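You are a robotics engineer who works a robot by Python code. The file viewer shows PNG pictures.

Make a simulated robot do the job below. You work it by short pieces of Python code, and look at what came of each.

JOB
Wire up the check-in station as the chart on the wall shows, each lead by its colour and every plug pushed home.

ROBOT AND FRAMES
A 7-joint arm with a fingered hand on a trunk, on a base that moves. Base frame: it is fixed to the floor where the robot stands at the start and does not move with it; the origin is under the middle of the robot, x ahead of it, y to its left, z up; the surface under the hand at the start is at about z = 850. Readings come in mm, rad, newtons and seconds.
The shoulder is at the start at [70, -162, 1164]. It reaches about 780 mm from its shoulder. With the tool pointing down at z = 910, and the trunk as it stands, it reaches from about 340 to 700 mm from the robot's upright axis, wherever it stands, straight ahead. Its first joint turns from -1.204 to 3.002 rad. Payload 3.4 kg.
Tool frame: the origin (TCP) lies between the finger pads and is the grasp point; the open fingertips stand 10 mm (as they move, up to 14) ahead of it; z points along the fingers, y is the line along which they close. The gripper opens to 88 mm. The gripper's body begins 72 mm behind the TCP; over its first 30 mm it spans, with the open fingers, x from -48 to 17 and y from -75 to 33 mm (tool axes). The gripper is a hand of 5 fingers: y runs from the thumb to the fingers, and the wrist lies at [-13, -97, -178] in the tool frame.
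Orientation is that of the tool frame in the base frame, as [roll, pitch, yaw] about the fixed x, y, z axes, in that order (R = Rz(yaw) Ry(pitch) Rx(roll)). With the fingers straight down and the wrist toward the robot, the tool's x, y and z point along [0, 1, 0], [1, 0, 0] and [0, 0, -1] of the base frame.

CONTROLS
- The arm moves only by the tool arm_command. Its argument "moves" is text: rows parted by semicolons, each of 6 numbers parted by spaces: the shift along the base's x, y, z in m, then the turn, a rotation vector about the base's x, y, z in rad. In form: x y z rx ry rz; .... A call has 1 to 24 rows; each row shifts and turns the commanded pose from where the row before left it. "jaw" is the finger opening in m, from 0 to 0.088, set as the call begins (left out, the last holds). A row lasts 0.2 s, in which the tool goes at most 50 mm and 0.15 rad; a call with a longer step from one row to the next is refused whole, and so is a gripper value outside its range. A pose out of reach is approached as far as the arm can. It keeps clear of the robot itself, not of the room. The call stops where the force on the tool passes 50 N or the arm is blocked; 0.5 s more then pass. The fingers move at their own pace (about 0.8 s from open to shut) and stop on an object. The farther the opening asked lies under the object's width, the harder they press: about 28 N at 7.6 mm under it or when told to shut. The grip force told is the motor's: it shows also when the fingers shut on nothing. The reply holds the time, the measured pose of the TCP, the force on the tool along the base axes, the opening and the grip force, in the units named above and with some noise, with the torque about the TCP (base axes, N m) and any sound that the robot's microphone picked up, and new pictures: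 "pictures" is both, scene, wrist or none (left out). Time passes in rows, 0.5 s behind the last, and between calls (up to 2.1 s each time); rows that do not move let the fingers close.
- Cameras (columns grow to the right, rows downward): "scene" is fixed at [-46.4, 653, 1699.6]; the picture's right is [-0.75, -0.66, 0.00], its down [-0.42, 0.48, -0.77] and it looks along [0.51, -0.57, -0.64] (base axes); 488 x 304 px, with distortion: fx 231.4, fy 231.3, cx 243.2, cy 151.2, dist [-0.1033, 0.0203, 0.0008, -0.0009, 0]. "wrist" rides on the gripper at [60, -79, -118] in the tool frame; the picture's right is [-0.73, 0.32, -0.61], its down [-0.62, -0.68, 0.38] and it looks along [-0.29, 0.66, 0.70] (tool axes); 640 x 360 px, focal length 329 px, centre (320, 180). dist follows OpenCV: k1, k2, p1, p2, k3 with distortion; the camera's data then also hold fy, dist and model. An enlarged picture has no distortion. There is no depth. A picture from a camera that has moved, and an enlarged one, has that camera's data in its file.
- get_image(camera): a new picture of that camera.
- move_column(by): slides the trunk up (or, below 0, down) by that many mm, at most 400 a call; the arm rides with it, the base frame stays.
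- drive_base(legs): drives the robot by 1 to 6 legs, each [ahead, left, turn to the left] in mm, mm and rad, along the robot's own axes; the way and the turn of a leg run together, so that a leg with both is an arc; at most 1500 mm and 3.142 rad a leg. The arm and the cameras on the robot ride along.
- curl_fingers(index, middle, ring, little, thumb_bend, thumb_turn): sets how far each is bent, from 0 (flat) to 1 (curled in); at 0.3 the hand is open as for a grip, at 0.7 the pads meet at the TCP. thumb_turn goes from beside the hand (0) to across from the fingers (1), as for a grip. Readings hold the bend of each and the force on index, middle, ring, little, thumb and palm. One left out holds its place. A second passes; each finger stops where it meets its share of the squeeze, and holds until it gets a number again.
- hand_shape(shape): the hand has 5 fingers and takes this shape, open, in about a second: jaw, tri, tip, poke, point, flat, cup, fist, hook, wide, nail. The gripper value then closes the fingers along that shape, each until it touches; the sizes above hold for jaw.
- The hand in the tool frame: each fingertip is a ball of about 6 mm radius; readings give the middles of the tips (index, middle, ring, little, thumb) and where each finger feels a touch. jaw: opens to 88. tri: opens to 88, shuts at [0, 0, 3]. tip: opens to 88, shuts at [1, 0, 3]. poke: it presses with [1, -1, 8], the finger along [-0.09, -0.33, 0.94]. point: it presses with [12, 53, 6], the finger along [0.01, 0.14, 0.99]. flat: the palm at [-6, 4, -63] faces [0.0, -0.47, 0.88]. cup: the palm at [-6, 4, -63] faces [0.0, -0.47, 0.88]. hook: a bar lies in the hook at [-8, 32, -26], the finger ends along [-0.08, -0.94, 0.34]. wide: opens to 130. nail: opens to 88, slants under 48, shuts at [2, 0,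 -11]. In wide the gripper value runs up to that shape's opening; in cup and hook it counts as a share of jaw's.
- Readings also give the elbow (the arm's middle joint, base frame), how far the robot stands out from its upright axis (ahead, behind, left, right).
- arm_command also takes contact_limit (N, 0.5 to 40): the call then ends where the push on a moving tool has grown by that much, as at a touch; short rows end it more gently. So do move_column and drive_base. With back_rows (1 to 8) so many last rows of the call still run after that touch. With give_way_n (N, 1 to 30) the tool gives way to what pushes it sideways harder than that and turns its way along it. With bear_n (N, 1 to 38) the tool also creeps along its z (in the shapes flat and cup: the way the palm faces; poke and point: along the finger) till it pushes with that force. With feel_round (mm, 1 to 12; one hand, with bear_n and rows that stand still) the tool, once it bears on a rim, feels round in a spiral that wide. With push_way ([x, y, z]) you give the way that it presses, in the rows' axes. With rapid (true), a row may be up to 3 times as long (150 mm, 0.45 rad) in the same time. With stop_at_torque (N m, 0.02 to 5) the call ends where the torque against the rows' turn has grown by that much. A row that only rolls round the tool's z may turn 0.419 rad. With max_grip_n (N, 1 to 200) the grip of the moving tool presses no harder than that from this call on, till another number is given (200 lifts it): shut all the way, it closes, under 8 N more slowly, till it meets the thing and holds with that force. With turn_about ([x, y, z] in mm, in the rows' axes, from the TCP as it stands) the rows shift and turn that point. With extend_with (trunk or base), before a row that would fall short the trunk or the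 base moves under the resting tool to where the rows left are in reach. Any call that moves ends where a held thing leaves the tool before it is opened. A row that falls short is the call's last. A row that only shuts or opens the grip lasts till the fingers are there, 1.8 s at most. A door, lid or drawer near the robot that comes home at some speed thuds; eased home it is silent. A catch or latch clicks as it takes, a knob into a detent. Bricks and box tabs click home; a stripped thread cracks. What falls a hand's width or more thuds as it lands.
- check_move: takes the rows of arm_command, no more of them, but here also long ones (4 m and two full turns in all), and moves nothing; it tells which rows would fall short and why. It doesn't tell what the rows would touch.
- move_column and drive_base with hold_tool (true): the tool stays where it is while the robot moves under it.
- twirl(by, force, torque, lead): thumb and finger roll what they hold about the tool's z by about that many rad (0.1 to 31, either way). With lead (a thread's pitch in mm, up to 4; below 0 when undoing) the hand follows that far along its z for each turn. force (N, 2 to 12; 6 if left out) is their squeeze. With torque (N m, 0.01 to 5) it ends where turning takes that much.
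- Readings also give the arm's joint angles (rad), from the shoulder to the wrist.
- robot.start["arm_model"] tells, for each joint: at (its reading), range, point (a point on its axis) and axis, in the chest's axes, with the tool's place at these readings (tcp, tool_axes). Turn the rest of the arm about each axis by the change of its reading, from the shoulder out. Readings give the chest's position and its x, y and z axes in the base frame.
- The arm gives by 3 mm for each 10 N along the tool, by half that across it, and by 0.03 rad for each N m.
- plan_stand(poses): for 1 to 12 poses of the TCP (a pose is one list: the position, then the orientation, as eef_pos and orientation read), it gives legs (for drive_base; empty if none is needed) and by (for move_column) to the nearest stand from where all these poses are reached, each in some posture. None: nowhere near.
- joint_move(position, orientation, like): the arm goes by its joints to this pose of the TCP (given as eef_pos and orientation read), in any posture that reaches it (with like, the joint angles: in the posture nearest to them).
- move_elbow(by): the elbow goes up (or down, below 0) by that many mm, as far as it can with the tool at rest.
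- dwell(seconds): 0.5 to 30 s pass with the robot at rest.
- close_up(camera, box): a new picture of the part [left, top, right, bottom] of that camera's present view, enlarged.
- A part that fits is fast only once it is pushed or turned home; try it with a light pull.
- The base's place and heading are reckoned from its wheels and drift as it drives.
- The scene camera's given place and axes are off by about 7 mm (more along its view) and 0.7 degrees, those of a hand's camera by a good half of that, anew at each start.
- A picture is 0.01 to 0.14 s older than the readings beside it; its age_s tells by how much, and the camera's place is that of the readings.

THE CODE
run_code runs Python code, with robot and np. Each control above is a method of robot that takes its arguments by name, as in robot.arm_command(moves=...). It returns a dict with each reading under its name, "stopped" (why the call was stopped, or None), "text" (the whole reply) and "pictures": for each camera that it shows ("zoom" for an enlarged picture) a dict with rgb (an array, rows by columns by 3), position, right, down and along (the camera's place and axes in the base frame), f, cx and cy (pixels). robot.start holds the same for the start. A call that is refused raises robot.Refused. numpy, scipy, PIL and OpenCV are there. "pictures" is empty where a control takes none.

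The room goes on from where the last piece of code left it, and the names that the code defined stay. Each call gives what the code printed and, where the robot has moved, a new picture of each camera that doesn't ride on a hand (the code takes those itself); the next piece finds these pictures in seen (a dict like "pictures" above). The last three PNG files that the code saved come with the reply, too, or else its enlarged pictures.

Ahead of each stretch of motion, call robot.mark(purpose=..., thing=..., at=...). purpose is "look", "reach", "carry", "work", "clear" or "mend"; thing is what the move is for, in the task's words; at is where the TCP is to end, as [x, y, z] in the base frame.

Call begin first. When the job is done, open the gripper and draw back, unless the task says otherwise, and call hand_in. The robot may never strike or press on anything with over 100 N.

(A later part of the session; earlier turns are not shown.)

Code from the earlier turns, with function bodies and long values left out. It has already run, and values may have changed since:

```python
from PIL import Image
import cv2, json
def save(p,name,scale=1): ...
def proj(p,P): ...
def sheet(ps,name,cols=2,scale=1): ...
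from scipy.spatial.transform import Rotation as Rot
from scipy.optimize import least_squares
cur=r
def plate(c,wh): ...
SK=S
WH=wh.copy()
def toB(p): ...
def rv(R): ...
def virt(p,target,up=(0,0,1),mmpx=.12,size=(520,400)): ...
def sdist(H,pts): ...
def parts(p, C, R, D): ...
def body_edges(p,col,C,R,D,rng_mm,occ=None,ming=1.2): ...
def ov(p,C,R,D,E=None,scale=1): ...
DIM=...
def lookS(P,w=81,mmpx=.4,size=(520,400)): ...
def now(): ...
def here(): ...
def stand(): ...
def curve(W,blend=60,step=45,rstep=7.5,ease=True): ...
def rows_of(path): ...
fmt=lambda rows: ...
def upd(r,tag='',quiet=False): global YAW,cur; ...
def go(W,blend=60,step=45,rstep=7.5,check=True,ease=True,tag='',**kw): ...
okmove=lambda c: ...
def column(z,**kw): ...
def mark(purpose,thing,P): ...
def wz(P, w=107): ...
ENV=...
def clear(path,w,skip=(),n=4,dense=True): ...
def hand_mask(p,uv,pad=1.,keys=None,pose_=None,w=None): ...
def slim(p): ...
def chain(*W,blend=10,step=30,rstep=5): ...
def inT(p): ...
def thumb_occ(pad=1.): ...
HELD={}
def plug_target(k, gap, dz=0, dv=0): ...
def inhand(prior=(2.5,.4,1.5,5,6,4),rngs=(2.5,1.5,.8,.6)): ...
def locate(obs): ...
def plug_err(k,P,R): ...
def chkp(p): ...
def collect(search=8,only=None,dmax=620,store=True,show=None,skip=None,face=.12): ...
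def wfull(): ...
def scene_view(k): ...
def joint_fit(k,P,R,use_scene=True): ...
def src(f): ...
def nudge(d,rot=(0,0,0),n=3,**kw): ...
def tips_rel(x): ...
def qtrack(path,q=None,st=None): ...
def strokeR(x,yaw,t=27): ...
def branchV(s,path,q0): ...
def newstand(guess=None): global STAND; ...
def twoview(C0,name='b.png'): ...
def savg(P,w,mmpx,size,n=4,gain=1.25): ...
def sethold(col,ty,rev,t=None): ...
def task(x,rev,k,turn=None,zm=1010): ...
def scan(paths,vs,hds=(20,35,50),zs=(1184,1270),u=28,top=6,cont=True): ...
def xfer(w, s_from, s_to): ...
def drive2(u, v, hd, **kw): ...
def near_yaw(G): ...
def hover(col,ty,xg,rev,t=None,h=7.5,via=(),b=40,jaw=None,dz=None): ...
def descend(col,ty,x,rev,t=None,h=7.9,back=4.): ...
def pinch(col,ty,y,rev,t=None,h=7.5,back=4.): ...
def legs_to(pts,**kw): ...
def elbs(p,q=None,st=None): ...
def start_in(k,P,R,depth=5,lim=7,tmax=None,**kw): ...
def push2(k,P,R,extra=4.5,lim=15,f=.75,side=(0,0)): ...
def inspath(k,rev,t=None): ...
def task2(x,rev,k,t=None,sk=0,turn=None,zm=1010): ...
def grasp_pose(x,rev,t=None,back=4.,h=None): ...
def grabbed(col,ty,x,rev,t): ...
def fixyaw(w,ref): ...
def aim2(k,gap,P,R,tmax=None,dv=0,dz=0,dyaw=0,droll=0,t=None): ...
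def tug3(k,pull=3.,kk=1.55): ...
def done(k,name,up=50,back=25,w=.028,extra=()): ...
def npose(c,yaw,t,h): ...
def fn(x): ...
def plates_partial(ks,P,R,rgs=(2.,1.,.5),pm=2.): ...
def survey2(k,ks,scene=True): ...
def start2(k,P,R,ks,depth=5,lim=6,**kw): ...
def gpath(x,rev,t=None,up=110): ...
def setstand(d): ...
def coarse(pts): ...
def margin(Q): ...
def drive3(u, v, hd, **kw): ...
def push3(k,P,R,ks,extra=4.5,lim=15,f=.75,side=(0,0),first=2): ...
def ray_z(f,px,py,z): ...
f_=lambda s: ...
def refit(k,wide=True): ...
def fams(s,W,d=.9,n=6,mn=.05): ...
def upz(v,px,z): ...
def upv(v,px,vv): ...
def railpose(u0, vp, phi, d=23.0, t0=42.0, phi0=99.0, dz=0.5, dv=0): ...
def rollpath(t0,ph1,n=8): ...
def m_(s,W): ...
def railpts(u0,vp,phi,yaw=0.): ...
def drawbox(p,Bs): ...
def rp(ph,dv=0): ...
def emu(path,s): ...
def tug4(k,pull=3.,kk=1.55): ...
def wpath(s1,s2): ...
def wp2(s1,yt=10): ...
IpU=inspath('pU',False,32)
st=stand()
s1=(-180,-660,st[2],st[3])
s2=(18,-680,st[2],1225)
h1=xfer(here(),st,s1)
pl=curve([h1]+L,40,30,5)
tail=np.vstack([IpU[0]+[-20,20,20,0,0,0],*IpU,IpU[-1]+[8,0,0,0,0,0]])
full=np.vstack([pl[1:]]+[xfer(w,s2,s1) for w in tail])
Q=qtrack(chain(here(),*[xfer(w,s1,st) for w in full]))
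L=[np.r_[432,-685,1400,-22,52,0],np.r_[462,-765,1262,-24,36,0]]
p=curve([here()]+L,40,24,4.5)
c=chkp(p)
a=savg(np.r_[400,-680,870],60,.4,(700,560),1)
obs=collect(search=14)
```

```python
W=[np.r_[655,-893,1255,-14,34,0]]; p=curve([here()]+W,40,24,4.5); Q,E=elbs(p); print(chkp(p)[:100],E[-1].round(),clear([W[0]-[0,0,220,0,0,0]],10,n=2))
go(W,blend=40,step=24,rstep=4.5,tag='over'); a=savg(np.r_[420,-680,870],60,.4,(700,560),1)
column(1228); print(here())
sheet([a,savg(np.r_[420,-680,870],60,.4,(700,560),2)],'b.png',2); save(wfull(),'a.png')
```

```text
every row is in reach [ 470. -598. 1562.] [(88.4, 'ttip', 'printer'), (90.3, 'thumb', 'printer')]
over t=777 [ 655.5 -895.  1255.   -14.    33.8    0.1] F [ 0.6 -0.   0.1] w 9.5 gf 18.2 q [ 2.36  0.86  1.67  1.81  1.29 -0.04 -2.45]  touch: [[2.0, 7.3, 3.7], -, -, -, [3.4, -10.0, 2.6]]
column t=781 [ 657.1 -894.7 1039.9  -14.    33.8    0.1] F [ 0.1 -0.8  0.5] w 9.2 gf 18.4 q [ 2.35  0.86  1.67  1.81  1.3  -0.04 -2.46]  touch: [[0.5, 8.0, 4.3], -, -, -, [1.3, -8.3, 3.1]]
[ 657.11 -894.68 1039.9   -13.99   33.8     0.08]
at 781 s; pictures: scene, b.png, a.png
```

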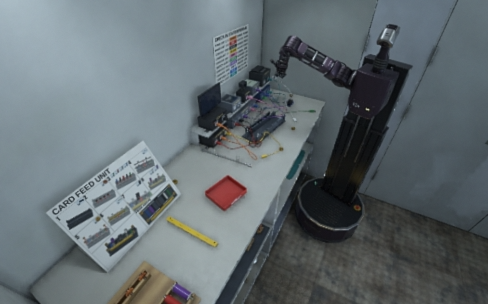

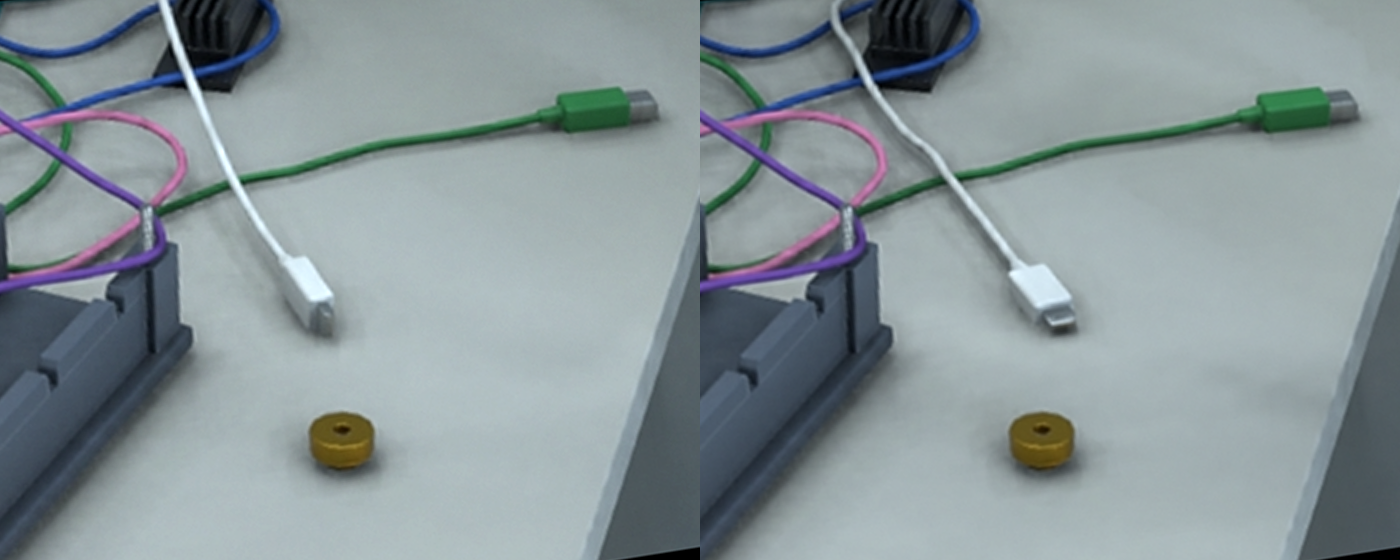

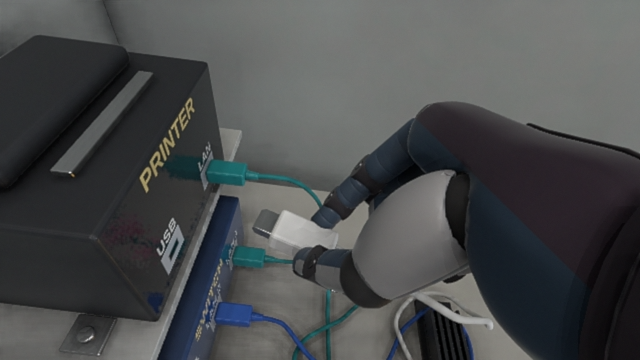

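```python
coarse({'pU':(173,248)}); obs=collect(search=8); P,R=locate(obs)
inhand(prior=(2.5,.4,1.5,5,12,12),rngs=(4,2.5,1.5,.8,.6)); im=inhand(); plug_err('pU',P,R)
sheet([im,wz(SK['pU'],107)],'b.png',2); print(here(),stand())
```

```text
coarse [ 5.98 14.14] 1.4528325209539616e-09
plates ['pU']
hand by picture - by reading [-0.54  0.32 -1.29] [-0.1  -0.12  0.14] rms 0.9
in hand: ball [-4.76  0.21  3.44] rpy [ -1.65 -18.86   6.68] scale 1.7 sd [0.16 0.36 0.57 4.17 2.36 1.65] err 0.078 n 96
in hand: ball [-5.1   0.27  1.74] rpy [ 11.78 -13.3    5.73] scale -0.0 sd [0.17 0.34 0.6  1.64 1.16 0.77] err 0.033 n 103
nose - socket [-62.23  16.74  70.92] plug rpy [  9.77 -16.54  -7.79]
[ 663.09 -880.54 1039.9   -13.99   33.8     0.08] (np.float64(22.21728723470459), np.float64(-665.8536791344959), np.float64(73.9671897265255), 1229.0)
at 781 s; pictures: b.png
```

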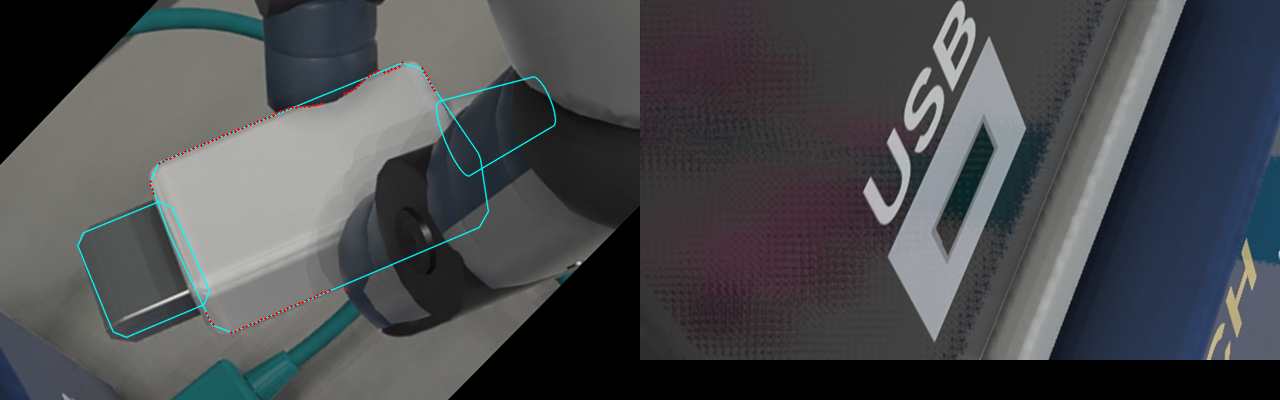

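```python
for i in range(2): im=inhand()
P,R=locate(obs); plug_err('pU',P,R)
for t in (None,24):
    A=np.array([aim2('pU',g,P,R,t=t) for g in (20,4,-9)]); print(A[1],clear(A,9,n=4),chkp(np.vstack([here(),A,A[-1]+[7,0,0,0,0,0]]))[:100])
print(ENV['printer'][:2],ENV['upper'][:2]); sheet([im,savg(here()[:3]+[10,0,0],25,.14,(640,400),4)],'b.png',2)
```

```text
in hand: ball [-5.09  0.06  1.45] rpy [ 13.4  -13.89   6.4 ] scale 0.1 sd [0.1  0.37 0.4  1.39 0.86 0.79] err 0.035 n 104
in hand: ball [-5.12 -0.06  1.38] rpy [ 12.94 -13.71   6.09] scale -0.1 sd [0.1  0.37 0.38 1.42 0.89 0.81] err 0.047 n 102
hand by picture - by reading [-0.54  0.32 -1.29] [-0.1  -0.12  0.14] rms 0.9
nose - socket [-62.32  17.13  71.57] plug rpy [ 10.87 -17.09  -7.39]
[ 720.99 -901.77  977.18   -4.72   18.65  -13.5 ] [(11.9, 'ttip', 'printer'), (12.8, 'thumb', 'printer'), (13.6, 'itip', 'printer'), (14.1, 'index', 'printer')] every row is in reach
[ 720.78 -902.42  974.4    -4.72   24.    -13.5 ] [(11.9, 'ttip', 'printer'), (13.2, 'thumb', 'printer'), (13.5, 'itip', 'printer'), (14.5, 'index', 'printer')] every row is in reach
(array([ 814.7, -941. , 1008.5]), array([61.1, 80. , 58.5])) (array([ 804.7, -517. ,  986. ]), array([ 51.1, 309. ,  36. ]))
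at 781 s; pictures: scene, b.png
```

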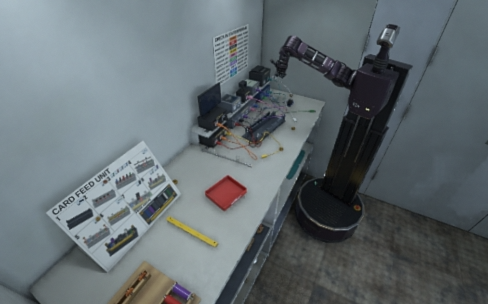

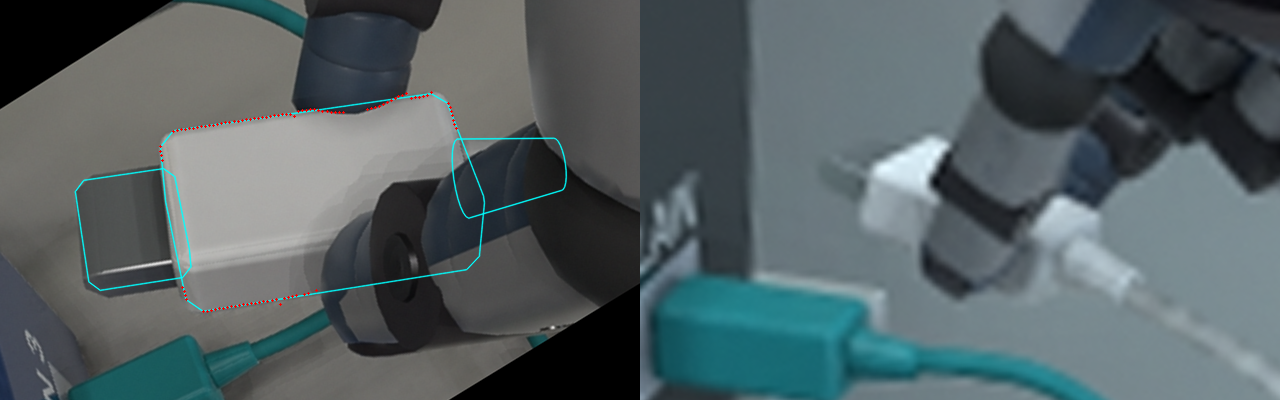

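```python
A=aim2('pU',9,P,R,droll=4,dz=1.5); go([A+[-12,3,16,0,0,0],A],blend=14,step=22,rstep=5,tag='line up'); P,R=refit('pU')
```

```text
line up t=784 [ 713.8 -899.3  977.5   -4.9   19.    -9.4] F [0.4 0.3 0.7] w 9.2 gf 17.7 q [ 1.5   0.98  1.96  1.34  1.02  0.44 -2.05]  touch: [[0.8, 6.9, 2.9], -, -, -, [1.3, -9.7, 1.7]]
in hand: ball [-5.49 -0.47  1.89] rpy [  7.47 -13.04   3.62] scale 0.2 sd [0.11 0.37 0.39 2.77 1.37 1.2 ] err 0.066 n 111
in hand: ball [-5.49 -0.21  2.34] rpy [  5.97 -12.24   2.82] scale 0.3 sd [0.1  0.36 0.47 3.08 1.42 1.11] err 0.069 n 111
plates []
hand by picture - by reading [ 0.17  0.42 -1.29] [-0.    0.04  0.06] rms 0.0
partial plate [24, 24, 19, 24] [-0.38  1.83 -3.13  0.1   1.64  1.88] sd [0.15 1.08 1.31]
nose - socket [-10.55   3.16  -4.31] plug rpy [-3.14  1.18 -2.71]
joint: change [-0.    0.05  0.08 -0.04 -0.32  0.24] scale 0.3 grow 0.00 dP [ 0.   -0.02  0.04] n 112 23
nose - socket [-10.54   3.3   -4.06] plug rpy [-3.19  0.87 -2.46]
tips [0.9, 9.8, 4.0] [0.9, -12.4, 1.4]
at 784 s; pictures: scene, b.png
```

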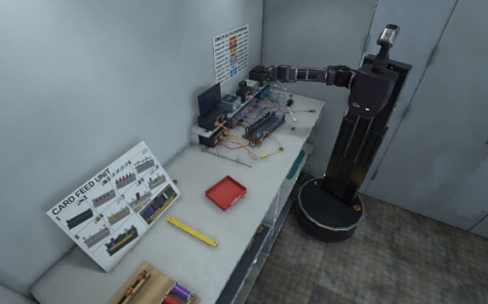

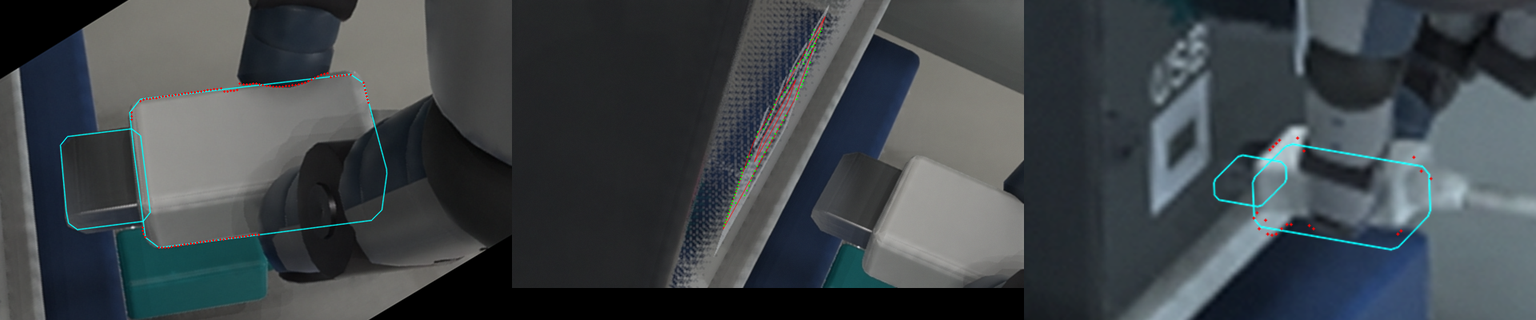

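```python
def pose_read(off): P0,R0=now(); return P0+off,R0
OFF=np.array([-.5,.3,-1.2]); P,R=pose_read(OFF); plug_err('pU',P,R)
for i in range(2): P2,R,im,im3=joint_fit('pU',P,R)
plug_err('pU',P2,R)
sv=savg(SK['pU']-[18,0,0],20,.08,(900,560),8,1.2)
sheet([im,im3],'a.png',2); sheet([sv,wfull()],'b.png',2)
```

```text
nose - socket [-10.82   1.28  -0.8 ] plug rpy [-3.19  0.74 -2.64]
joint: change [-0.01  0.06  0.07 -0.2   0.74 -0.41] scale 0.1 grow -0.07 dP [0.05 0.   0.03] n 109 28
joint: change [ 0.08 -0.03 -0.07 -0.39  0.94 -0.82] scale 0.2 grow -0.02 dP [0.06 0.   0.04] n 112 31
nose - socket [-10.74   0.76  -1.43] plug rpy [-3.75  2.4  -3.91]
at 784 s; pictures: a.png, b.png
```

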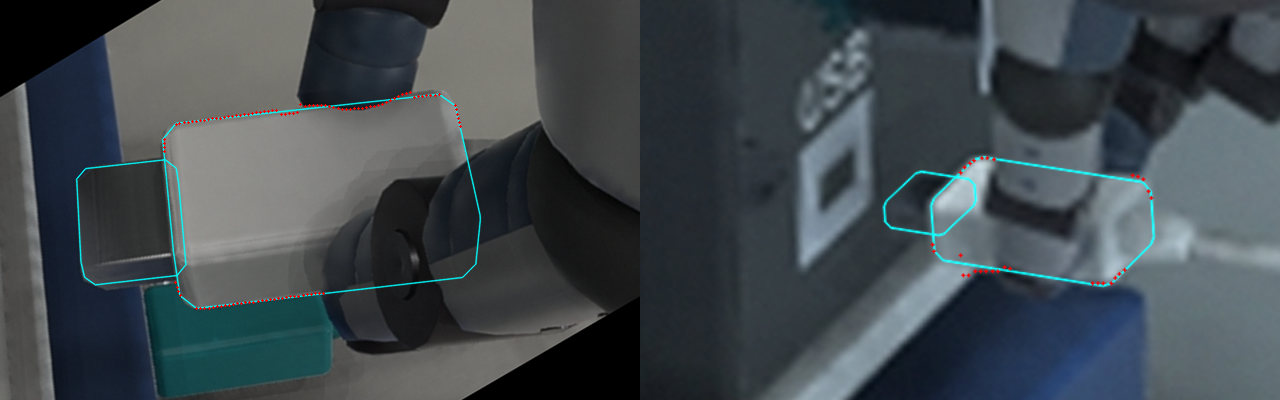

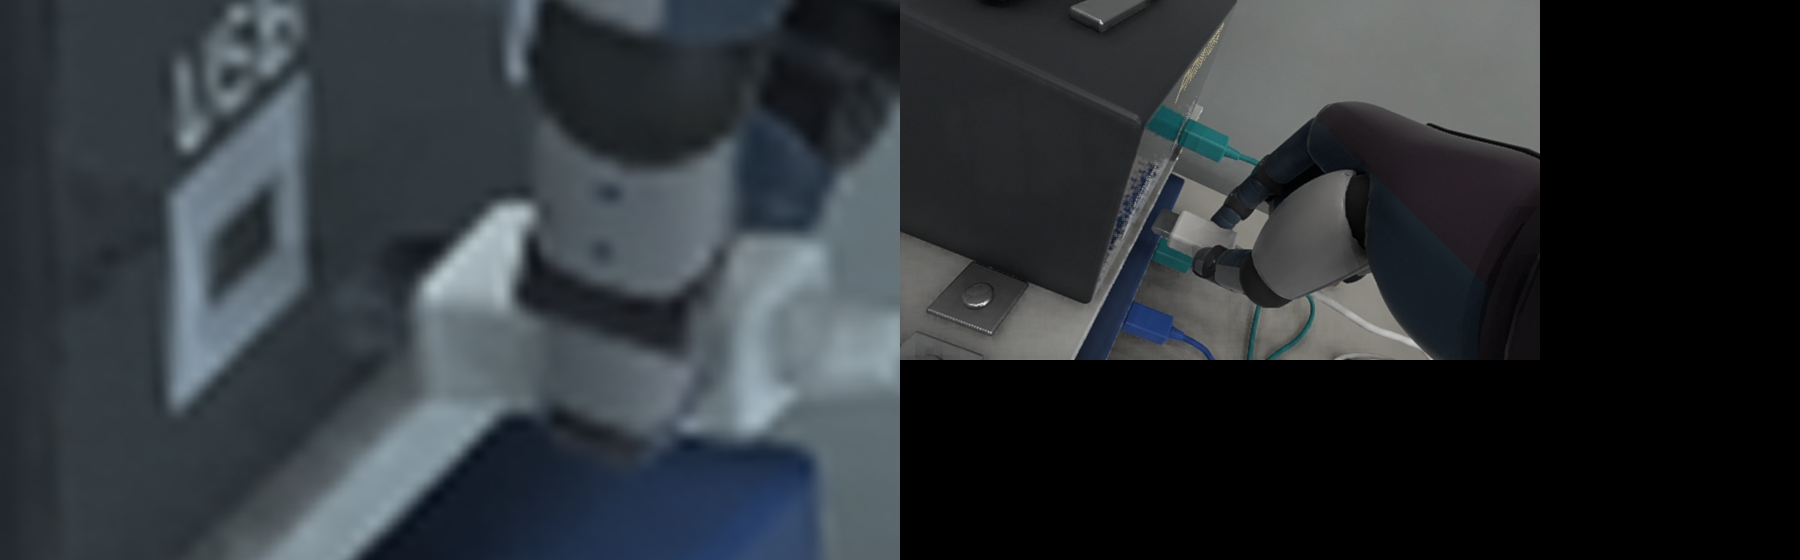

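```python
P=P2
def wsurvey(k,off):
    im=inhand(); P,R=pose_read(off)
    for i in range(2): P2,R,im,im3=joint_fit(k,P,R)
    plug_err(k,P2,R); sheet([im,im3,savg(SK[k]-[14,0,0],20,.11,(640,400),4,1.2)],'b.png',3,.8); return P2,R
kw=dict(dyaw=-1,droll=-1,t=20.5)
A=aim2('pU',2.5,P,R,**kw); B=aim2('pU',-4.5,P,R,**kw); h=here(); print(A)
path=np.vstack([np.linspace(h,A,4),np.linspace(A,B,6)[1:]])
mark('work','white plug into the printer USB socket',plug_target('pU',-9))
upd(robot.arm_command(moves=fmt(rows_of(path)),contact_limit=4.5),'start'); P,R=wsurvey('pU',OFF)
```

```text
[ 721.88 -901.87  978.05   -2.32   20.5    -6.54]
start t=786 [ 723.8 -903.8  979.5   -2.2   20.1   -6.9] F [-1.8  1.2 -0.3] w 9.1 gf 18.3 q [ 1.62  1.04  1.93  1.31  1.05  0.39 -2.17] stopped in row 8: the force on the tool changed by as much as was asked; the commanded pose now lies on the row's line, as far along as the tool got touch: [[0.3, 6.8, 2.4], -, -, -, [0.4, -9.4, 2.0]] | stopped in row 8: the force on the tool changed by as much as was asked; the commanded pose now lies on the row's line, as far along as the tool got
in hand: ball [-5.    0.17  1.94] rpy [  7.03 -10.78   5.25] scale 1.0 sd [0.08 0.36 0.5  2.53 1.27 0.99] err 0.057 n 111
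joint: change [ 0.12  0.61  0.79 -2.11  1.11 -0.73] scale 0.1 grow 0.09 dP [ 0.06 -0.02  0.1 ] n 108 37
joint: change [ 0.02  0.04  0.03 -1.06  0.31 -0.22] scale -0.1 grow 0.07 dP [ 0.05 -0.03  0.11] n 108 35
nose - socket [-1.08 -0.36  0.98] plug rpy [-2.52  2.72  1.34]
at 786 s; pictures: scene, b.png
```

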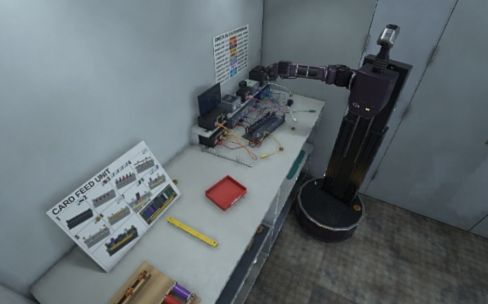

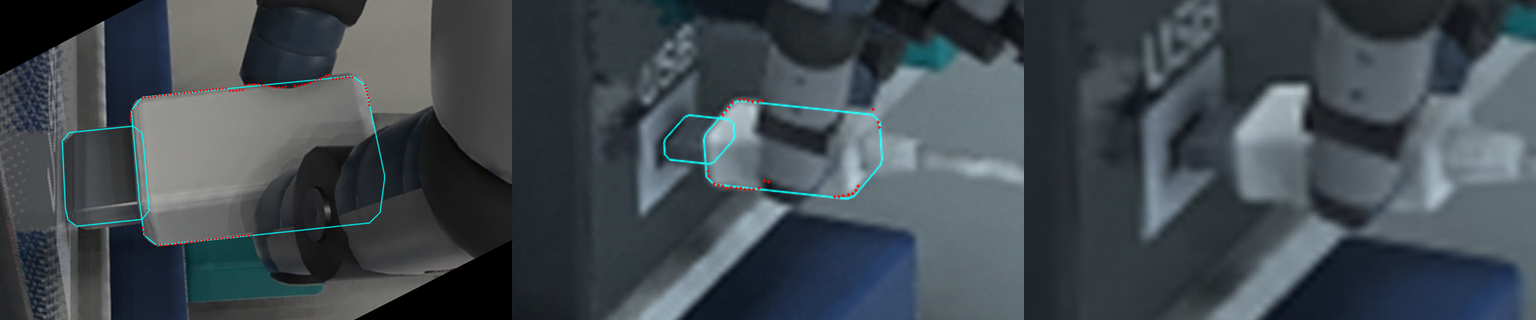

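```python
vs=[lookS(SK['pU']-[4,0,0],16,.05,(700,620)) for i in range(10)]; v=vs[0]; im=np.mean([x['rgb'] for x in vs],0); v['rgb']=np.clip((im-25)*2.0,0,255).astype(np.uint8)
z=wz(SK['pU']-[4,0,0],107); zb=toB(z); w=virt(zb,SK['pU']-[4,0,0],mmpx=.05,size=(700,620)); w['rgb']=np.clip(np.asarray(w['rgb'])*1.6,0,255).astype(np.uint8)
sheet([v,w],'b.png',2); print(cur['text'][-700:])
```

```text
[-6.4, -2.3, -49.6], [-21.1, -4.1, -54.7], [-30.3, -5.0, -59.0], [0.5, -12.9, 2.6]]
touch: [[0.3, 6.8, 2.4], -, -, -, [0.4, -9.4, 2.0]]
joint angles: [1.623, 1.037, 1.93, 1.314, 1.049, 0.389, -2.166]
elbow: [608.5, -490.9, 1221.3]
joints allow a turn about the tool's z of: [0.873, -0.175]
trunk travel left (down, up): [-715.0, 225.0]
robot x, y, heading: [155.7, -664.1, 1.499]
stands out: [280.0, 261.0, 261.0, 753.0]
chest position: [158.7, -664.3, 1229.2]
chest axes: [[0.0738, 0.9973, 0.0002], [-0.9973, 0.0738, 0.0022], [0.0021, -0.0004, 1.0]]
stopped in row 8: the force on the tool changed by as much as was asked; the commanded pose now lies on the row's line, as far along as the tool got
at 786 s; pictures: b.png
```

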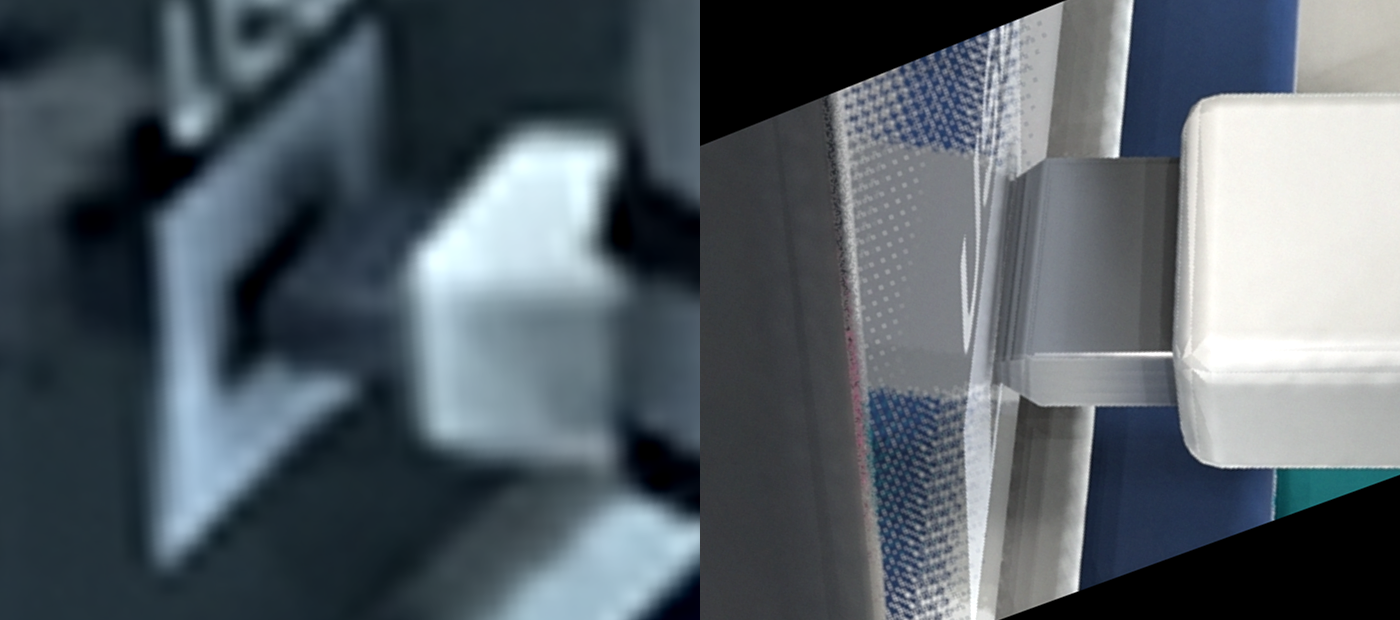

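```python
upd(robot.arm_command(moves=fmt(nudge([1,1.3,-.6],n=2)+nudge([4.5,.3,0],n=4)),contact_limit=7),'start'); P,R=wsurvey('pU',OFF)
z=wz(SK['pU']-[4,0,0],107); w=virt(toB(z),SK['pU']-[4,0,0],mmpx=.05,size=(700,500)); w['rgb']=np.clip(np.asarray(w['rgb'])*1.6,0,255).astype(np.uint8); save(w,'a.png')
```

```text
start t=788 [ 724.7 -902.4  979.    -2.2   20.    -6.9] F [-5.1 -0.4  0.9] w 9.1 gf 17.8 q [ 1.61  1.03  1.94  1.3   1.04  0.4  -2.15] stopped in row 6: the force on the tool changed by as much as was asked; the commanded pose now lies on the row's line, as far along as the tool got touch: [[1.0, 6.4, 2.6], -, -, -, [-0.2, -9.8, 0.9]] | stopped in row 6: the force on the tool changed by as much as was asked; the commanded pose now lies on the row's line, as far along as the tool got
in hand: ball [-4.26 -0.06  1.23] rpy [  8.17 -12.62   3.17] scale 0.6 sd [0.08 0.35 0.52 2.26 1.23 0.97] err 0.053 n 110
joint: change [ 0.04 -0.14 -0.24 -2.52  1.81 -1.53] scale 0.3 grow 0.08 dP [ 0.02  0.01 -0.01] n 110 34
joint: change [ 0.    0.01 -0.01 -1.5   0.45 -0.31] scale 0.1 grow 0.05 dP [0.02 0.   0.01] n 109 34
nose - socket [-0.62 -0.69  0.65] plug rpy [-2.46  1.72 -1.64]
at 788 s; pictures: scene, b.png, a.png
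```

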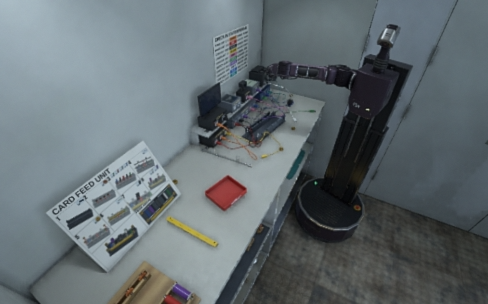

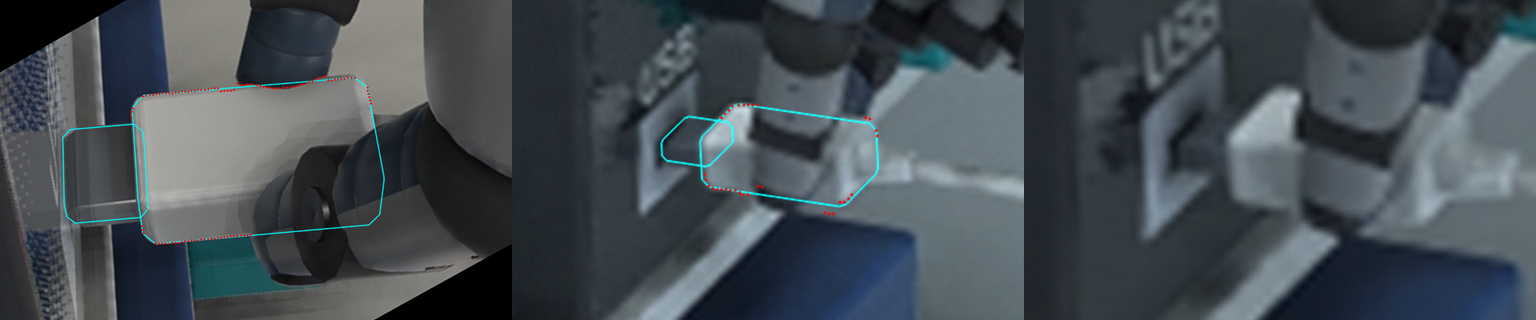

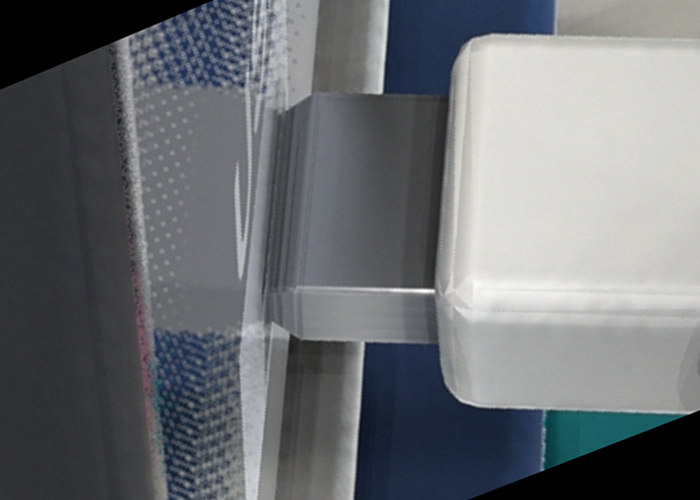

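```python
def camP(m,P,R):
    c=dict(slim(m)); c['position']=P+R@m['position']; c['rgb']=m['rgb']
    for a in('right','down','along'): c[a]=R@m[a]
    return c
z=wz(SK['pU'],130); c=camP(inT(z),*pose_read(OFF)); w=virt(c,SK['pU'],mmpx=.04,size=(500,900)); im=np.clip(np.asarray(w['rgb'])*1.6,0,255).astype(np.uint8); im2=im.copy()
for WH_,col in ((WH,(255,0,0)),((12.6,5.1),(0,255,0))):
    uv=proj(w,plate(SK['pU'],WH_)); print(uv.round()); cv2.polylines(im2,[np.round(uv).astype(np.int32)],True,col,1)
print(WH,w['position']-SK['pU'])
Image.fromarray(np.hstack([im,im2])).save('a.png')
```

```text
[[212. 588.]
 [284.  38.]
 [281. 337.]
 [216. 865.]]
Traceback (most recent call last):
  File "code482", line 7, in <module>
    uv=proj(w,plate(SK['pU'],WH_)); print(uv.round()); cv2.polylines(im2,[np.round(uv).astype(np.int32)],True,col,1)
              ~~~~~^^^^^^^^^^^^^^
  File "code10", line 9, in plate
    w,h=wh/2; return c+np.array([[0,w,h],[0,-w,h],[0,-w,-h],[0,w,-h]])
        ~~^~
TypeError: unsupported operand type(s) for /: 'tuple' and 'int'
at 788 s; pictures: 3621_zoom.png
```

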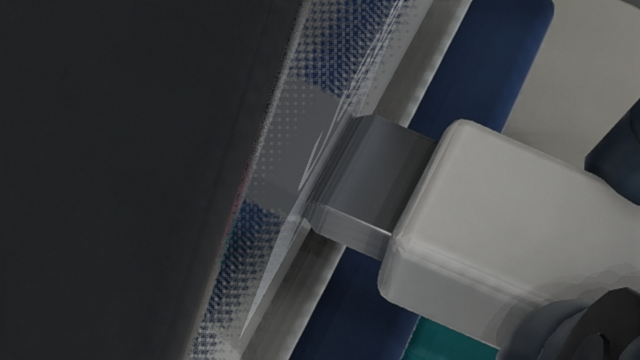

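```python
z=wz(SK['pU'],170); c=camP(inT(z),*pose_read(OFF)); w=virt(c,SK['pU'],mmpx=.045,size=(420,900)); im=np.clip((np.asarray(w['rgb']).astype(float)-30)*2.0,0,255).astype(np.uint8); im2=im.copy()
for WH_,col in ((WH,(255,0,0)),(np.array([12.6,5.1]),(0,255,0))):
    uv=proj(w,plate(SK['pU'],WH_)); print(uv.round().tolist()); cv2.polylines(im2,[np.round(uv).astype(np.int32)],True,col,1)
print(WH,w['position']-SK['pU'])
Image.fromarray(np.hstack([im,im2])).save('a.png')
```

```text
[[177.0, 573.0], [240.0, 84.0], [237.0, 350.0], [180.0, 819.0]]
[[196.0, 530.0], [224.0, 306.0], [223.0, 376.0], [196.0, 597.0]]
[27.13 19.16] [ -9.51  94.97 125.94]
at 788 s; pictures: a.png
```

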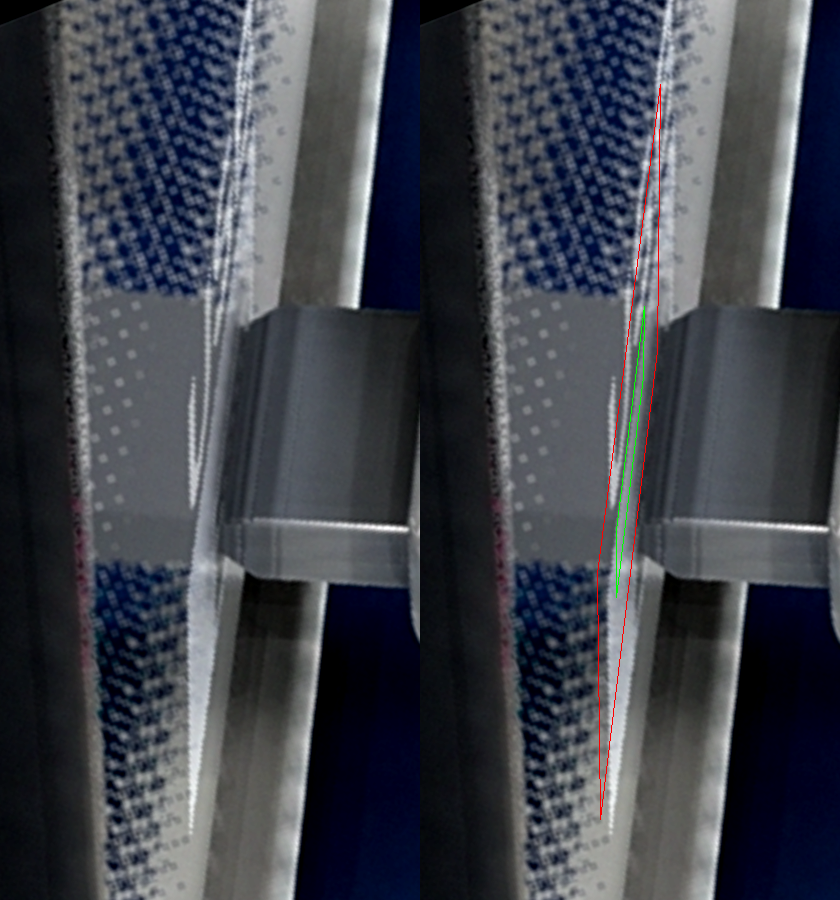

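```python
def sview(k,off,mm=.045):
    z=wz(SK[k],170); c=camP(inT(z),*pose_read(off)); w=virt(c,SK[k],mmpx=mm,size=(460,900)); im=np.clip((np.asarray(w['rgb']).astype(float)-30)*2.0,0,255).astype(np.uint8); im2=im.copy()
    for WH_,col in ((WH,(255,0,0)),(np.array([12.,4.5]),(0,255,0))):
        uv=proj(w,plate(SK[k],WH_)); cv2.polylines(im2,[np.round(uv).astype(np.int32)],True,col,1)
    Image.fromarray(np.hstack([im,im2])).save('a.png')
OFF=OFF+[-0.0,-0.85,0.45]+[0.5,0,0]
upd(robot.arm_command(moves=fmt(nudge([-4.5,0.3,0],n=2)+nudge([0,1.6,.2],n=1))),'ease'); P,R=wsurvey('pU',OFF); sview('pU',OFF)
```

```text
ease t=788 [ 723.2 -899.8  978.6   -2.2   20.3   -6.8] F [-0.6 -0.2 -0.3] w 9.2 gf 18.1 q [ 1.63  1.02  1.93  1.33  1.05  0.38 -2.17]  touch: [[0.6, 7.7, 3.1], -, -, -, [2.9, -9.9, 2.0]]
in hand: ball [-5.6  -0.21  1.46] rpy [  8.18 -13.38  -1.72] scale 0.3 sd [0.07 0.36 0.51 2.1  1.4  1.1 ] err 0.046 n 114
joint: change [-0.01 -0.78 -1.05 -2.7   2.7  -2.2 ] scale 0.7 grow 0.02 dP [ 0.06  0.1  -0.16] n 112 34
joint: change [ 0.02 -0.06 -0.11 -1.62  0.67 -0.5 ] scale 0.6 grow 0.02 dP [ 0.05  0.08 -0.12] n 112 34
nose - socket [ 0.01 -2.13  0.03] plug rpy [-2.98  1.7  -7.29]
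at 789 s; pictures: scene, b.png, a.png
```

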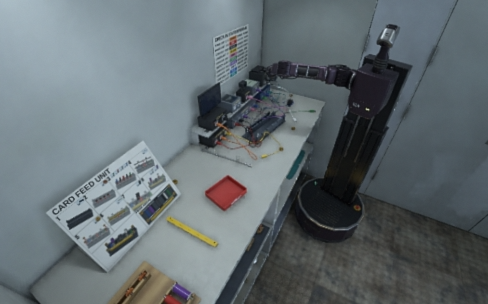

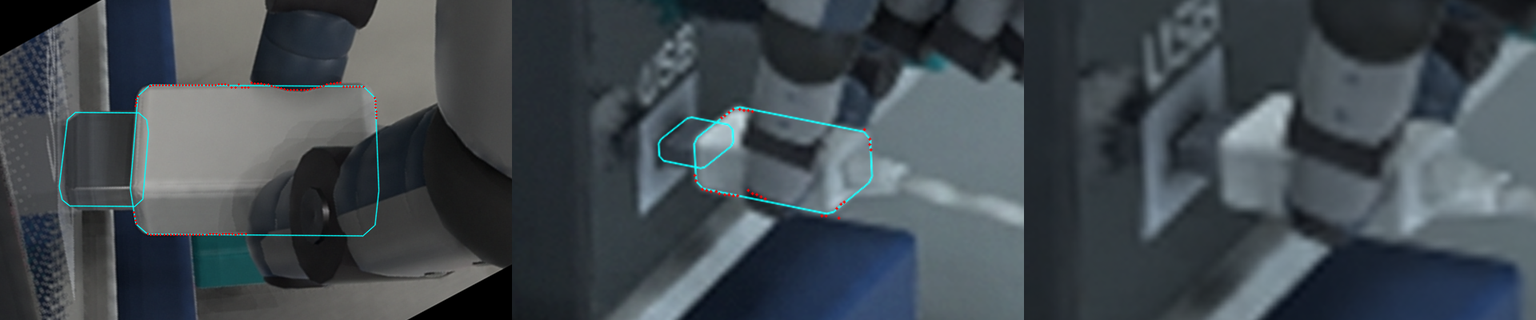

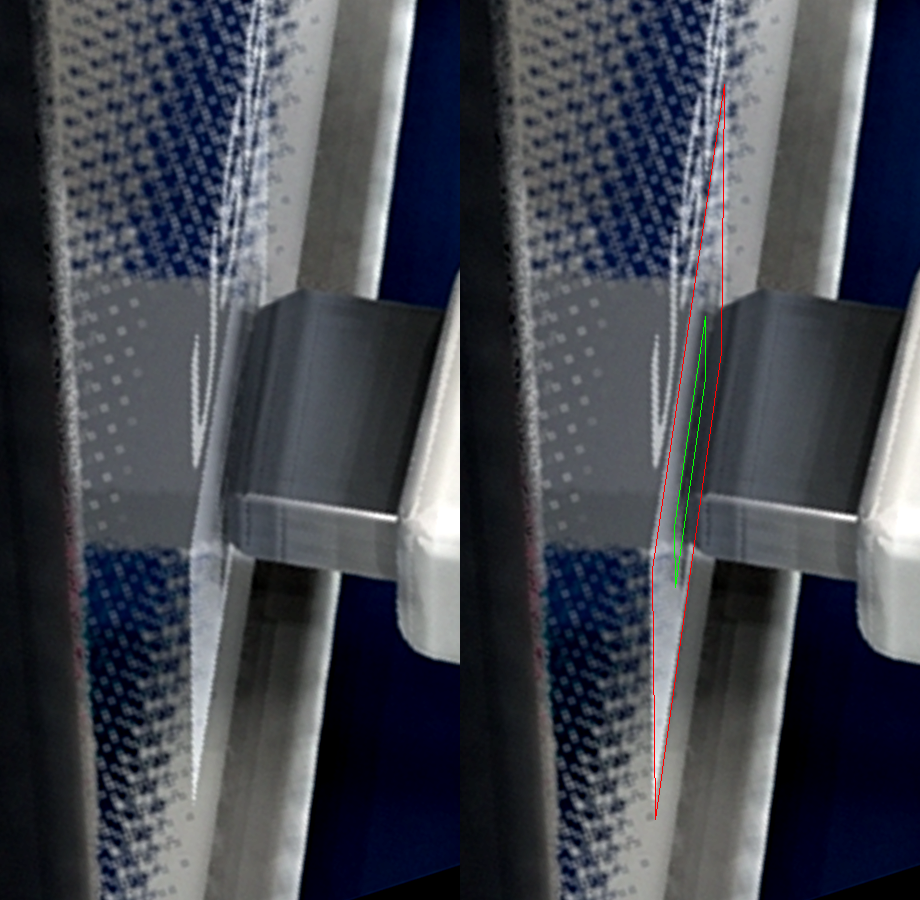

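```python
def free_fit(k,off,n=8):
    col,ty=HELD['col'],HELD['ty']; D=np.array(DIM[ty],float); P,R=pose_read(off); C0=P+R@HELD['C']; R0=R@HELD['R']
    z=wz(C0,140); v=virt(camP(inT(z),P,R),C0,up=R0[:,2],mmpx=.1,size=(640,400)); vT=virt(inT(z),HELD['C'],up=HELD['R'][:,2],mmpx=.1,size=(640,400))
    svs=[scene_view(k) for i in range(n)]; sv=svs[0]; sv['rgb']=np.mean([s['rgb'] for s in svs],0).astype(np.uint8)
    ft=np.array(cur['fingertips']); w=max(0,(ft[0][1]-6)*2); oc=lambda p,uv:hand_mask(p,uv,1.5,('thumb','ttip','index','itip','curl'),(P,R),w)
    mk=lambda x:(HELD['C']+R.T@x[:3],HELD['R']@Rot.from_rotvec(np.radians(x[3:6])).as_matrix(),D)
    ms=lambda x:(P+R@mk(x)[0],R@mk(x)[1],np.r_[D[:3]+2*x[6],D[3:]])
    x=np.zeros(7)
    for rg in (1.,.6,.5):
        E=body_edges(vT,col,*mk(x),rg,thumb_occ()); E3=body_edges(sv,col,*ms(x),rg+1.,oc,.35)
        def f_(x):
            b,_,_,s=parts(vT,*mk(x)); e=(sdist(b[0],E)-b[1])/s; e=np.sign(e)*.12*np.sqrt(np.log1p((e/.12)**2))
            b,_,_,s=parts(sv,*ms(x)); g=(sdist(b[0],E3)-b[1])/s; g=np.sign(g)*.3*np.sqrt(np.log1p((g/.3)**2))
            return np.r_[e/.25,g/.4,x[:3]/4,x[3:6]/5,x[6]/.25]
        x=least_squares(f_,x).x
    C,Rp,_=ms(x); nose=C+Rp[:,0]*(D[0]/2+D[4]); print('free',x.round(2),'nose-socket',(nose-SK[k]).round(2),'rpy',np.degrees(rv(Rp)).round(1),len(E),len(E3))
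    sheet([ov(vT,*mk(x),E),cv2.resize(np.clip(ov(sv,*ms(x),E3)*1.3,0,255).astype(np.uint8),(800,500))],'b.png',2); return nose-SK[k],Rp
OFF=OFF+[0,.5,-.3]; e,Rp=free_fit('pU',OFF)
```

```text
free [ 0.05  0.2   0.29 -1.52  0.51 -0.25 -0.05] nose-socket [-0.02 -1.62 -0.07] rpy [-4.5  2.3 -7.5] 109 28
at 789 s; pictures: b.png
```

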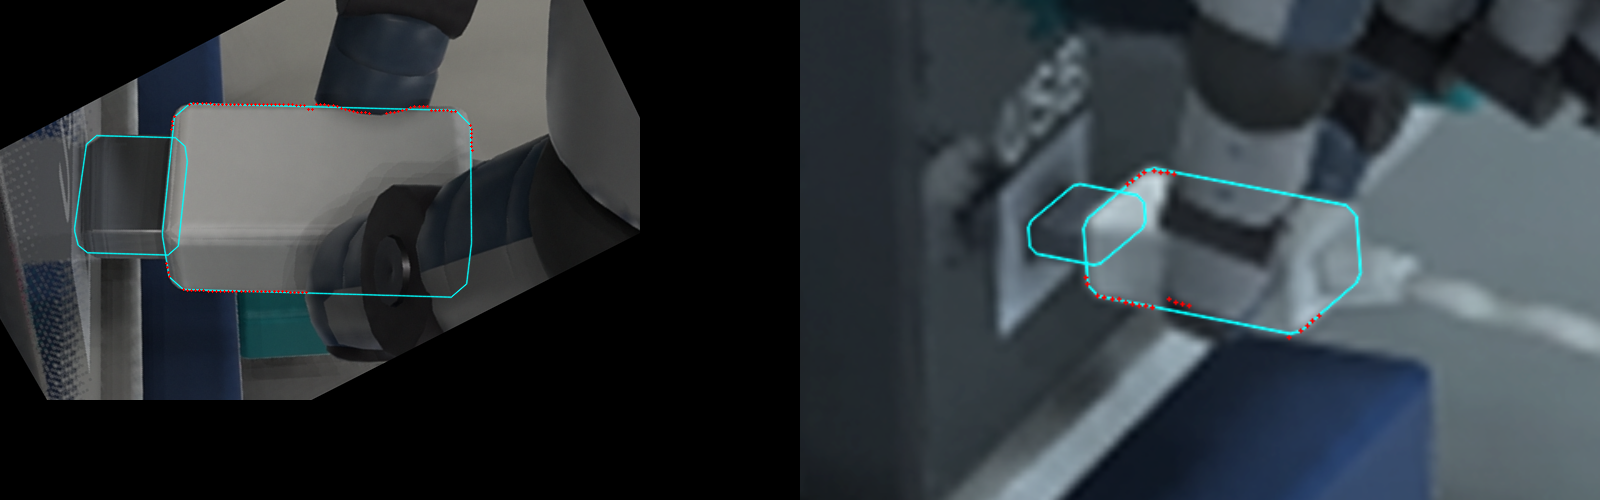

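```python
h=here(); A=h+[-2.6,0,0,0,0,3]; upd(robot.arm_command(moves=fmt(rows_of(np.linspace(h,A,3)))),'ease')
inhand(); P2,R,im,im3=joint_fit('pU',*pose_read(OFF)); e,Rp=free_fit('pU',OFF); sview('pU',OFF)
```

```text
ease t=789 [ 719.4 -898.4  977.3   -2.    20.4   -3.7] F [-0.9 -0.3 -1.3] w 9.0 gf 18.0 q [ 1.73  1.05  1.9   1.34  1.08  0.38 -2.23]  touch: [[1.0, 7.4, 2.9], -, -, -, [2.0, -9.5, 1.6]]
in hand: ball [-5.71  0.29  1.96] rpy [ 13.73 -10.84  -2.53] scale 1.1 sd [0.05 0.35 0.52 1.33 1.17 0.97] err 0.050 n 112
joint: change [ 0.01  0.74  0.79 -2.66 -1.48  0.67] scale 0.4 grow 0.18 dP [ 0.06 -0.01  0.07] n 112 33
free [ 0.06  0.22  0.35 -1.87  0.35 -0.38  0.18] nose-socket [-3.58  1.8   1.01] rpy [ 5.1 -0.6 -5.7] 112 28
at 789 s; pictures: scene, b.png, a.png
```

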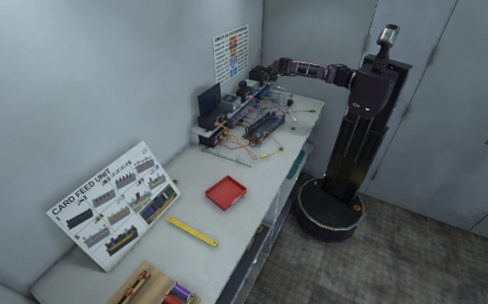

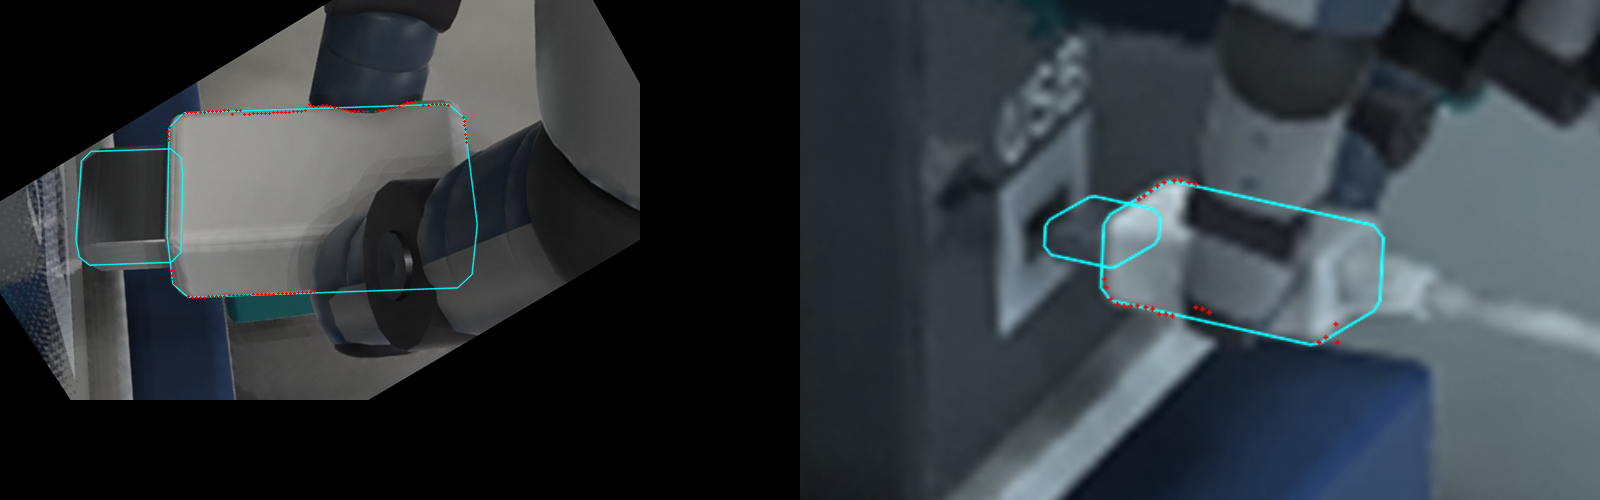

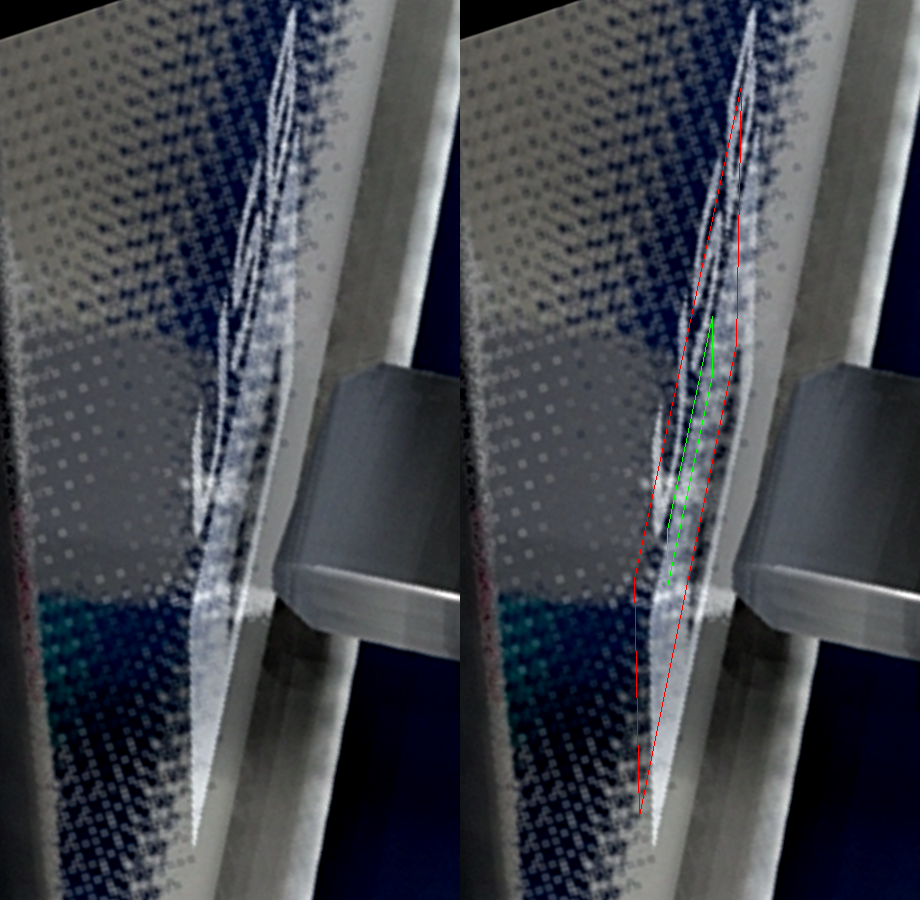

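```python
upd(robot.arm_command(moves=fmt(nudge([9,.5,-.3],n=7)),contact_limit=5.5),'start')
inhand(); P2,R,im,im3=joint_fit('pU',*pose_read(OFF)); e,Rp=free_fit('pU',OFF); sview('pU',OFF)
```

```text
start t=791 [ 728.  -901.4  978.1   -2.3   20.3   -3.5] F [-4.7 -1.3 -0.6] w 9.8 gf 17.5 q [ 1.68  1.06  1.91  1.29  1.05  0.42 -2.18]  touch: [[1.3, 6.2, 3.1], -, -, -, [0.0, -11.4, 2.5]]
in hand: ball [-4.79  0.17  1.96] rpy [ 10.2  -14.02   2.38] scale 1.1 sd [0.08 0.37 0.43 2.05 1.03 0.95] err 0.063 n 109
joint: change [-0.03 -0.6  -0.77 -4.63  1.54 -1.26] scale 0.7 grow 0.24 dP [-0.09  0.01 -0.1 ] n 108 43
free [-0.2  -0.33 -0.56 -4.11 -0.17  0.17 -0.07] nose-socket [2.76 0.15 0.08] rpy [-1.9 -0.9 -2.1] 104 38
at 791 s; pictures: scene, b.png, a.png
```

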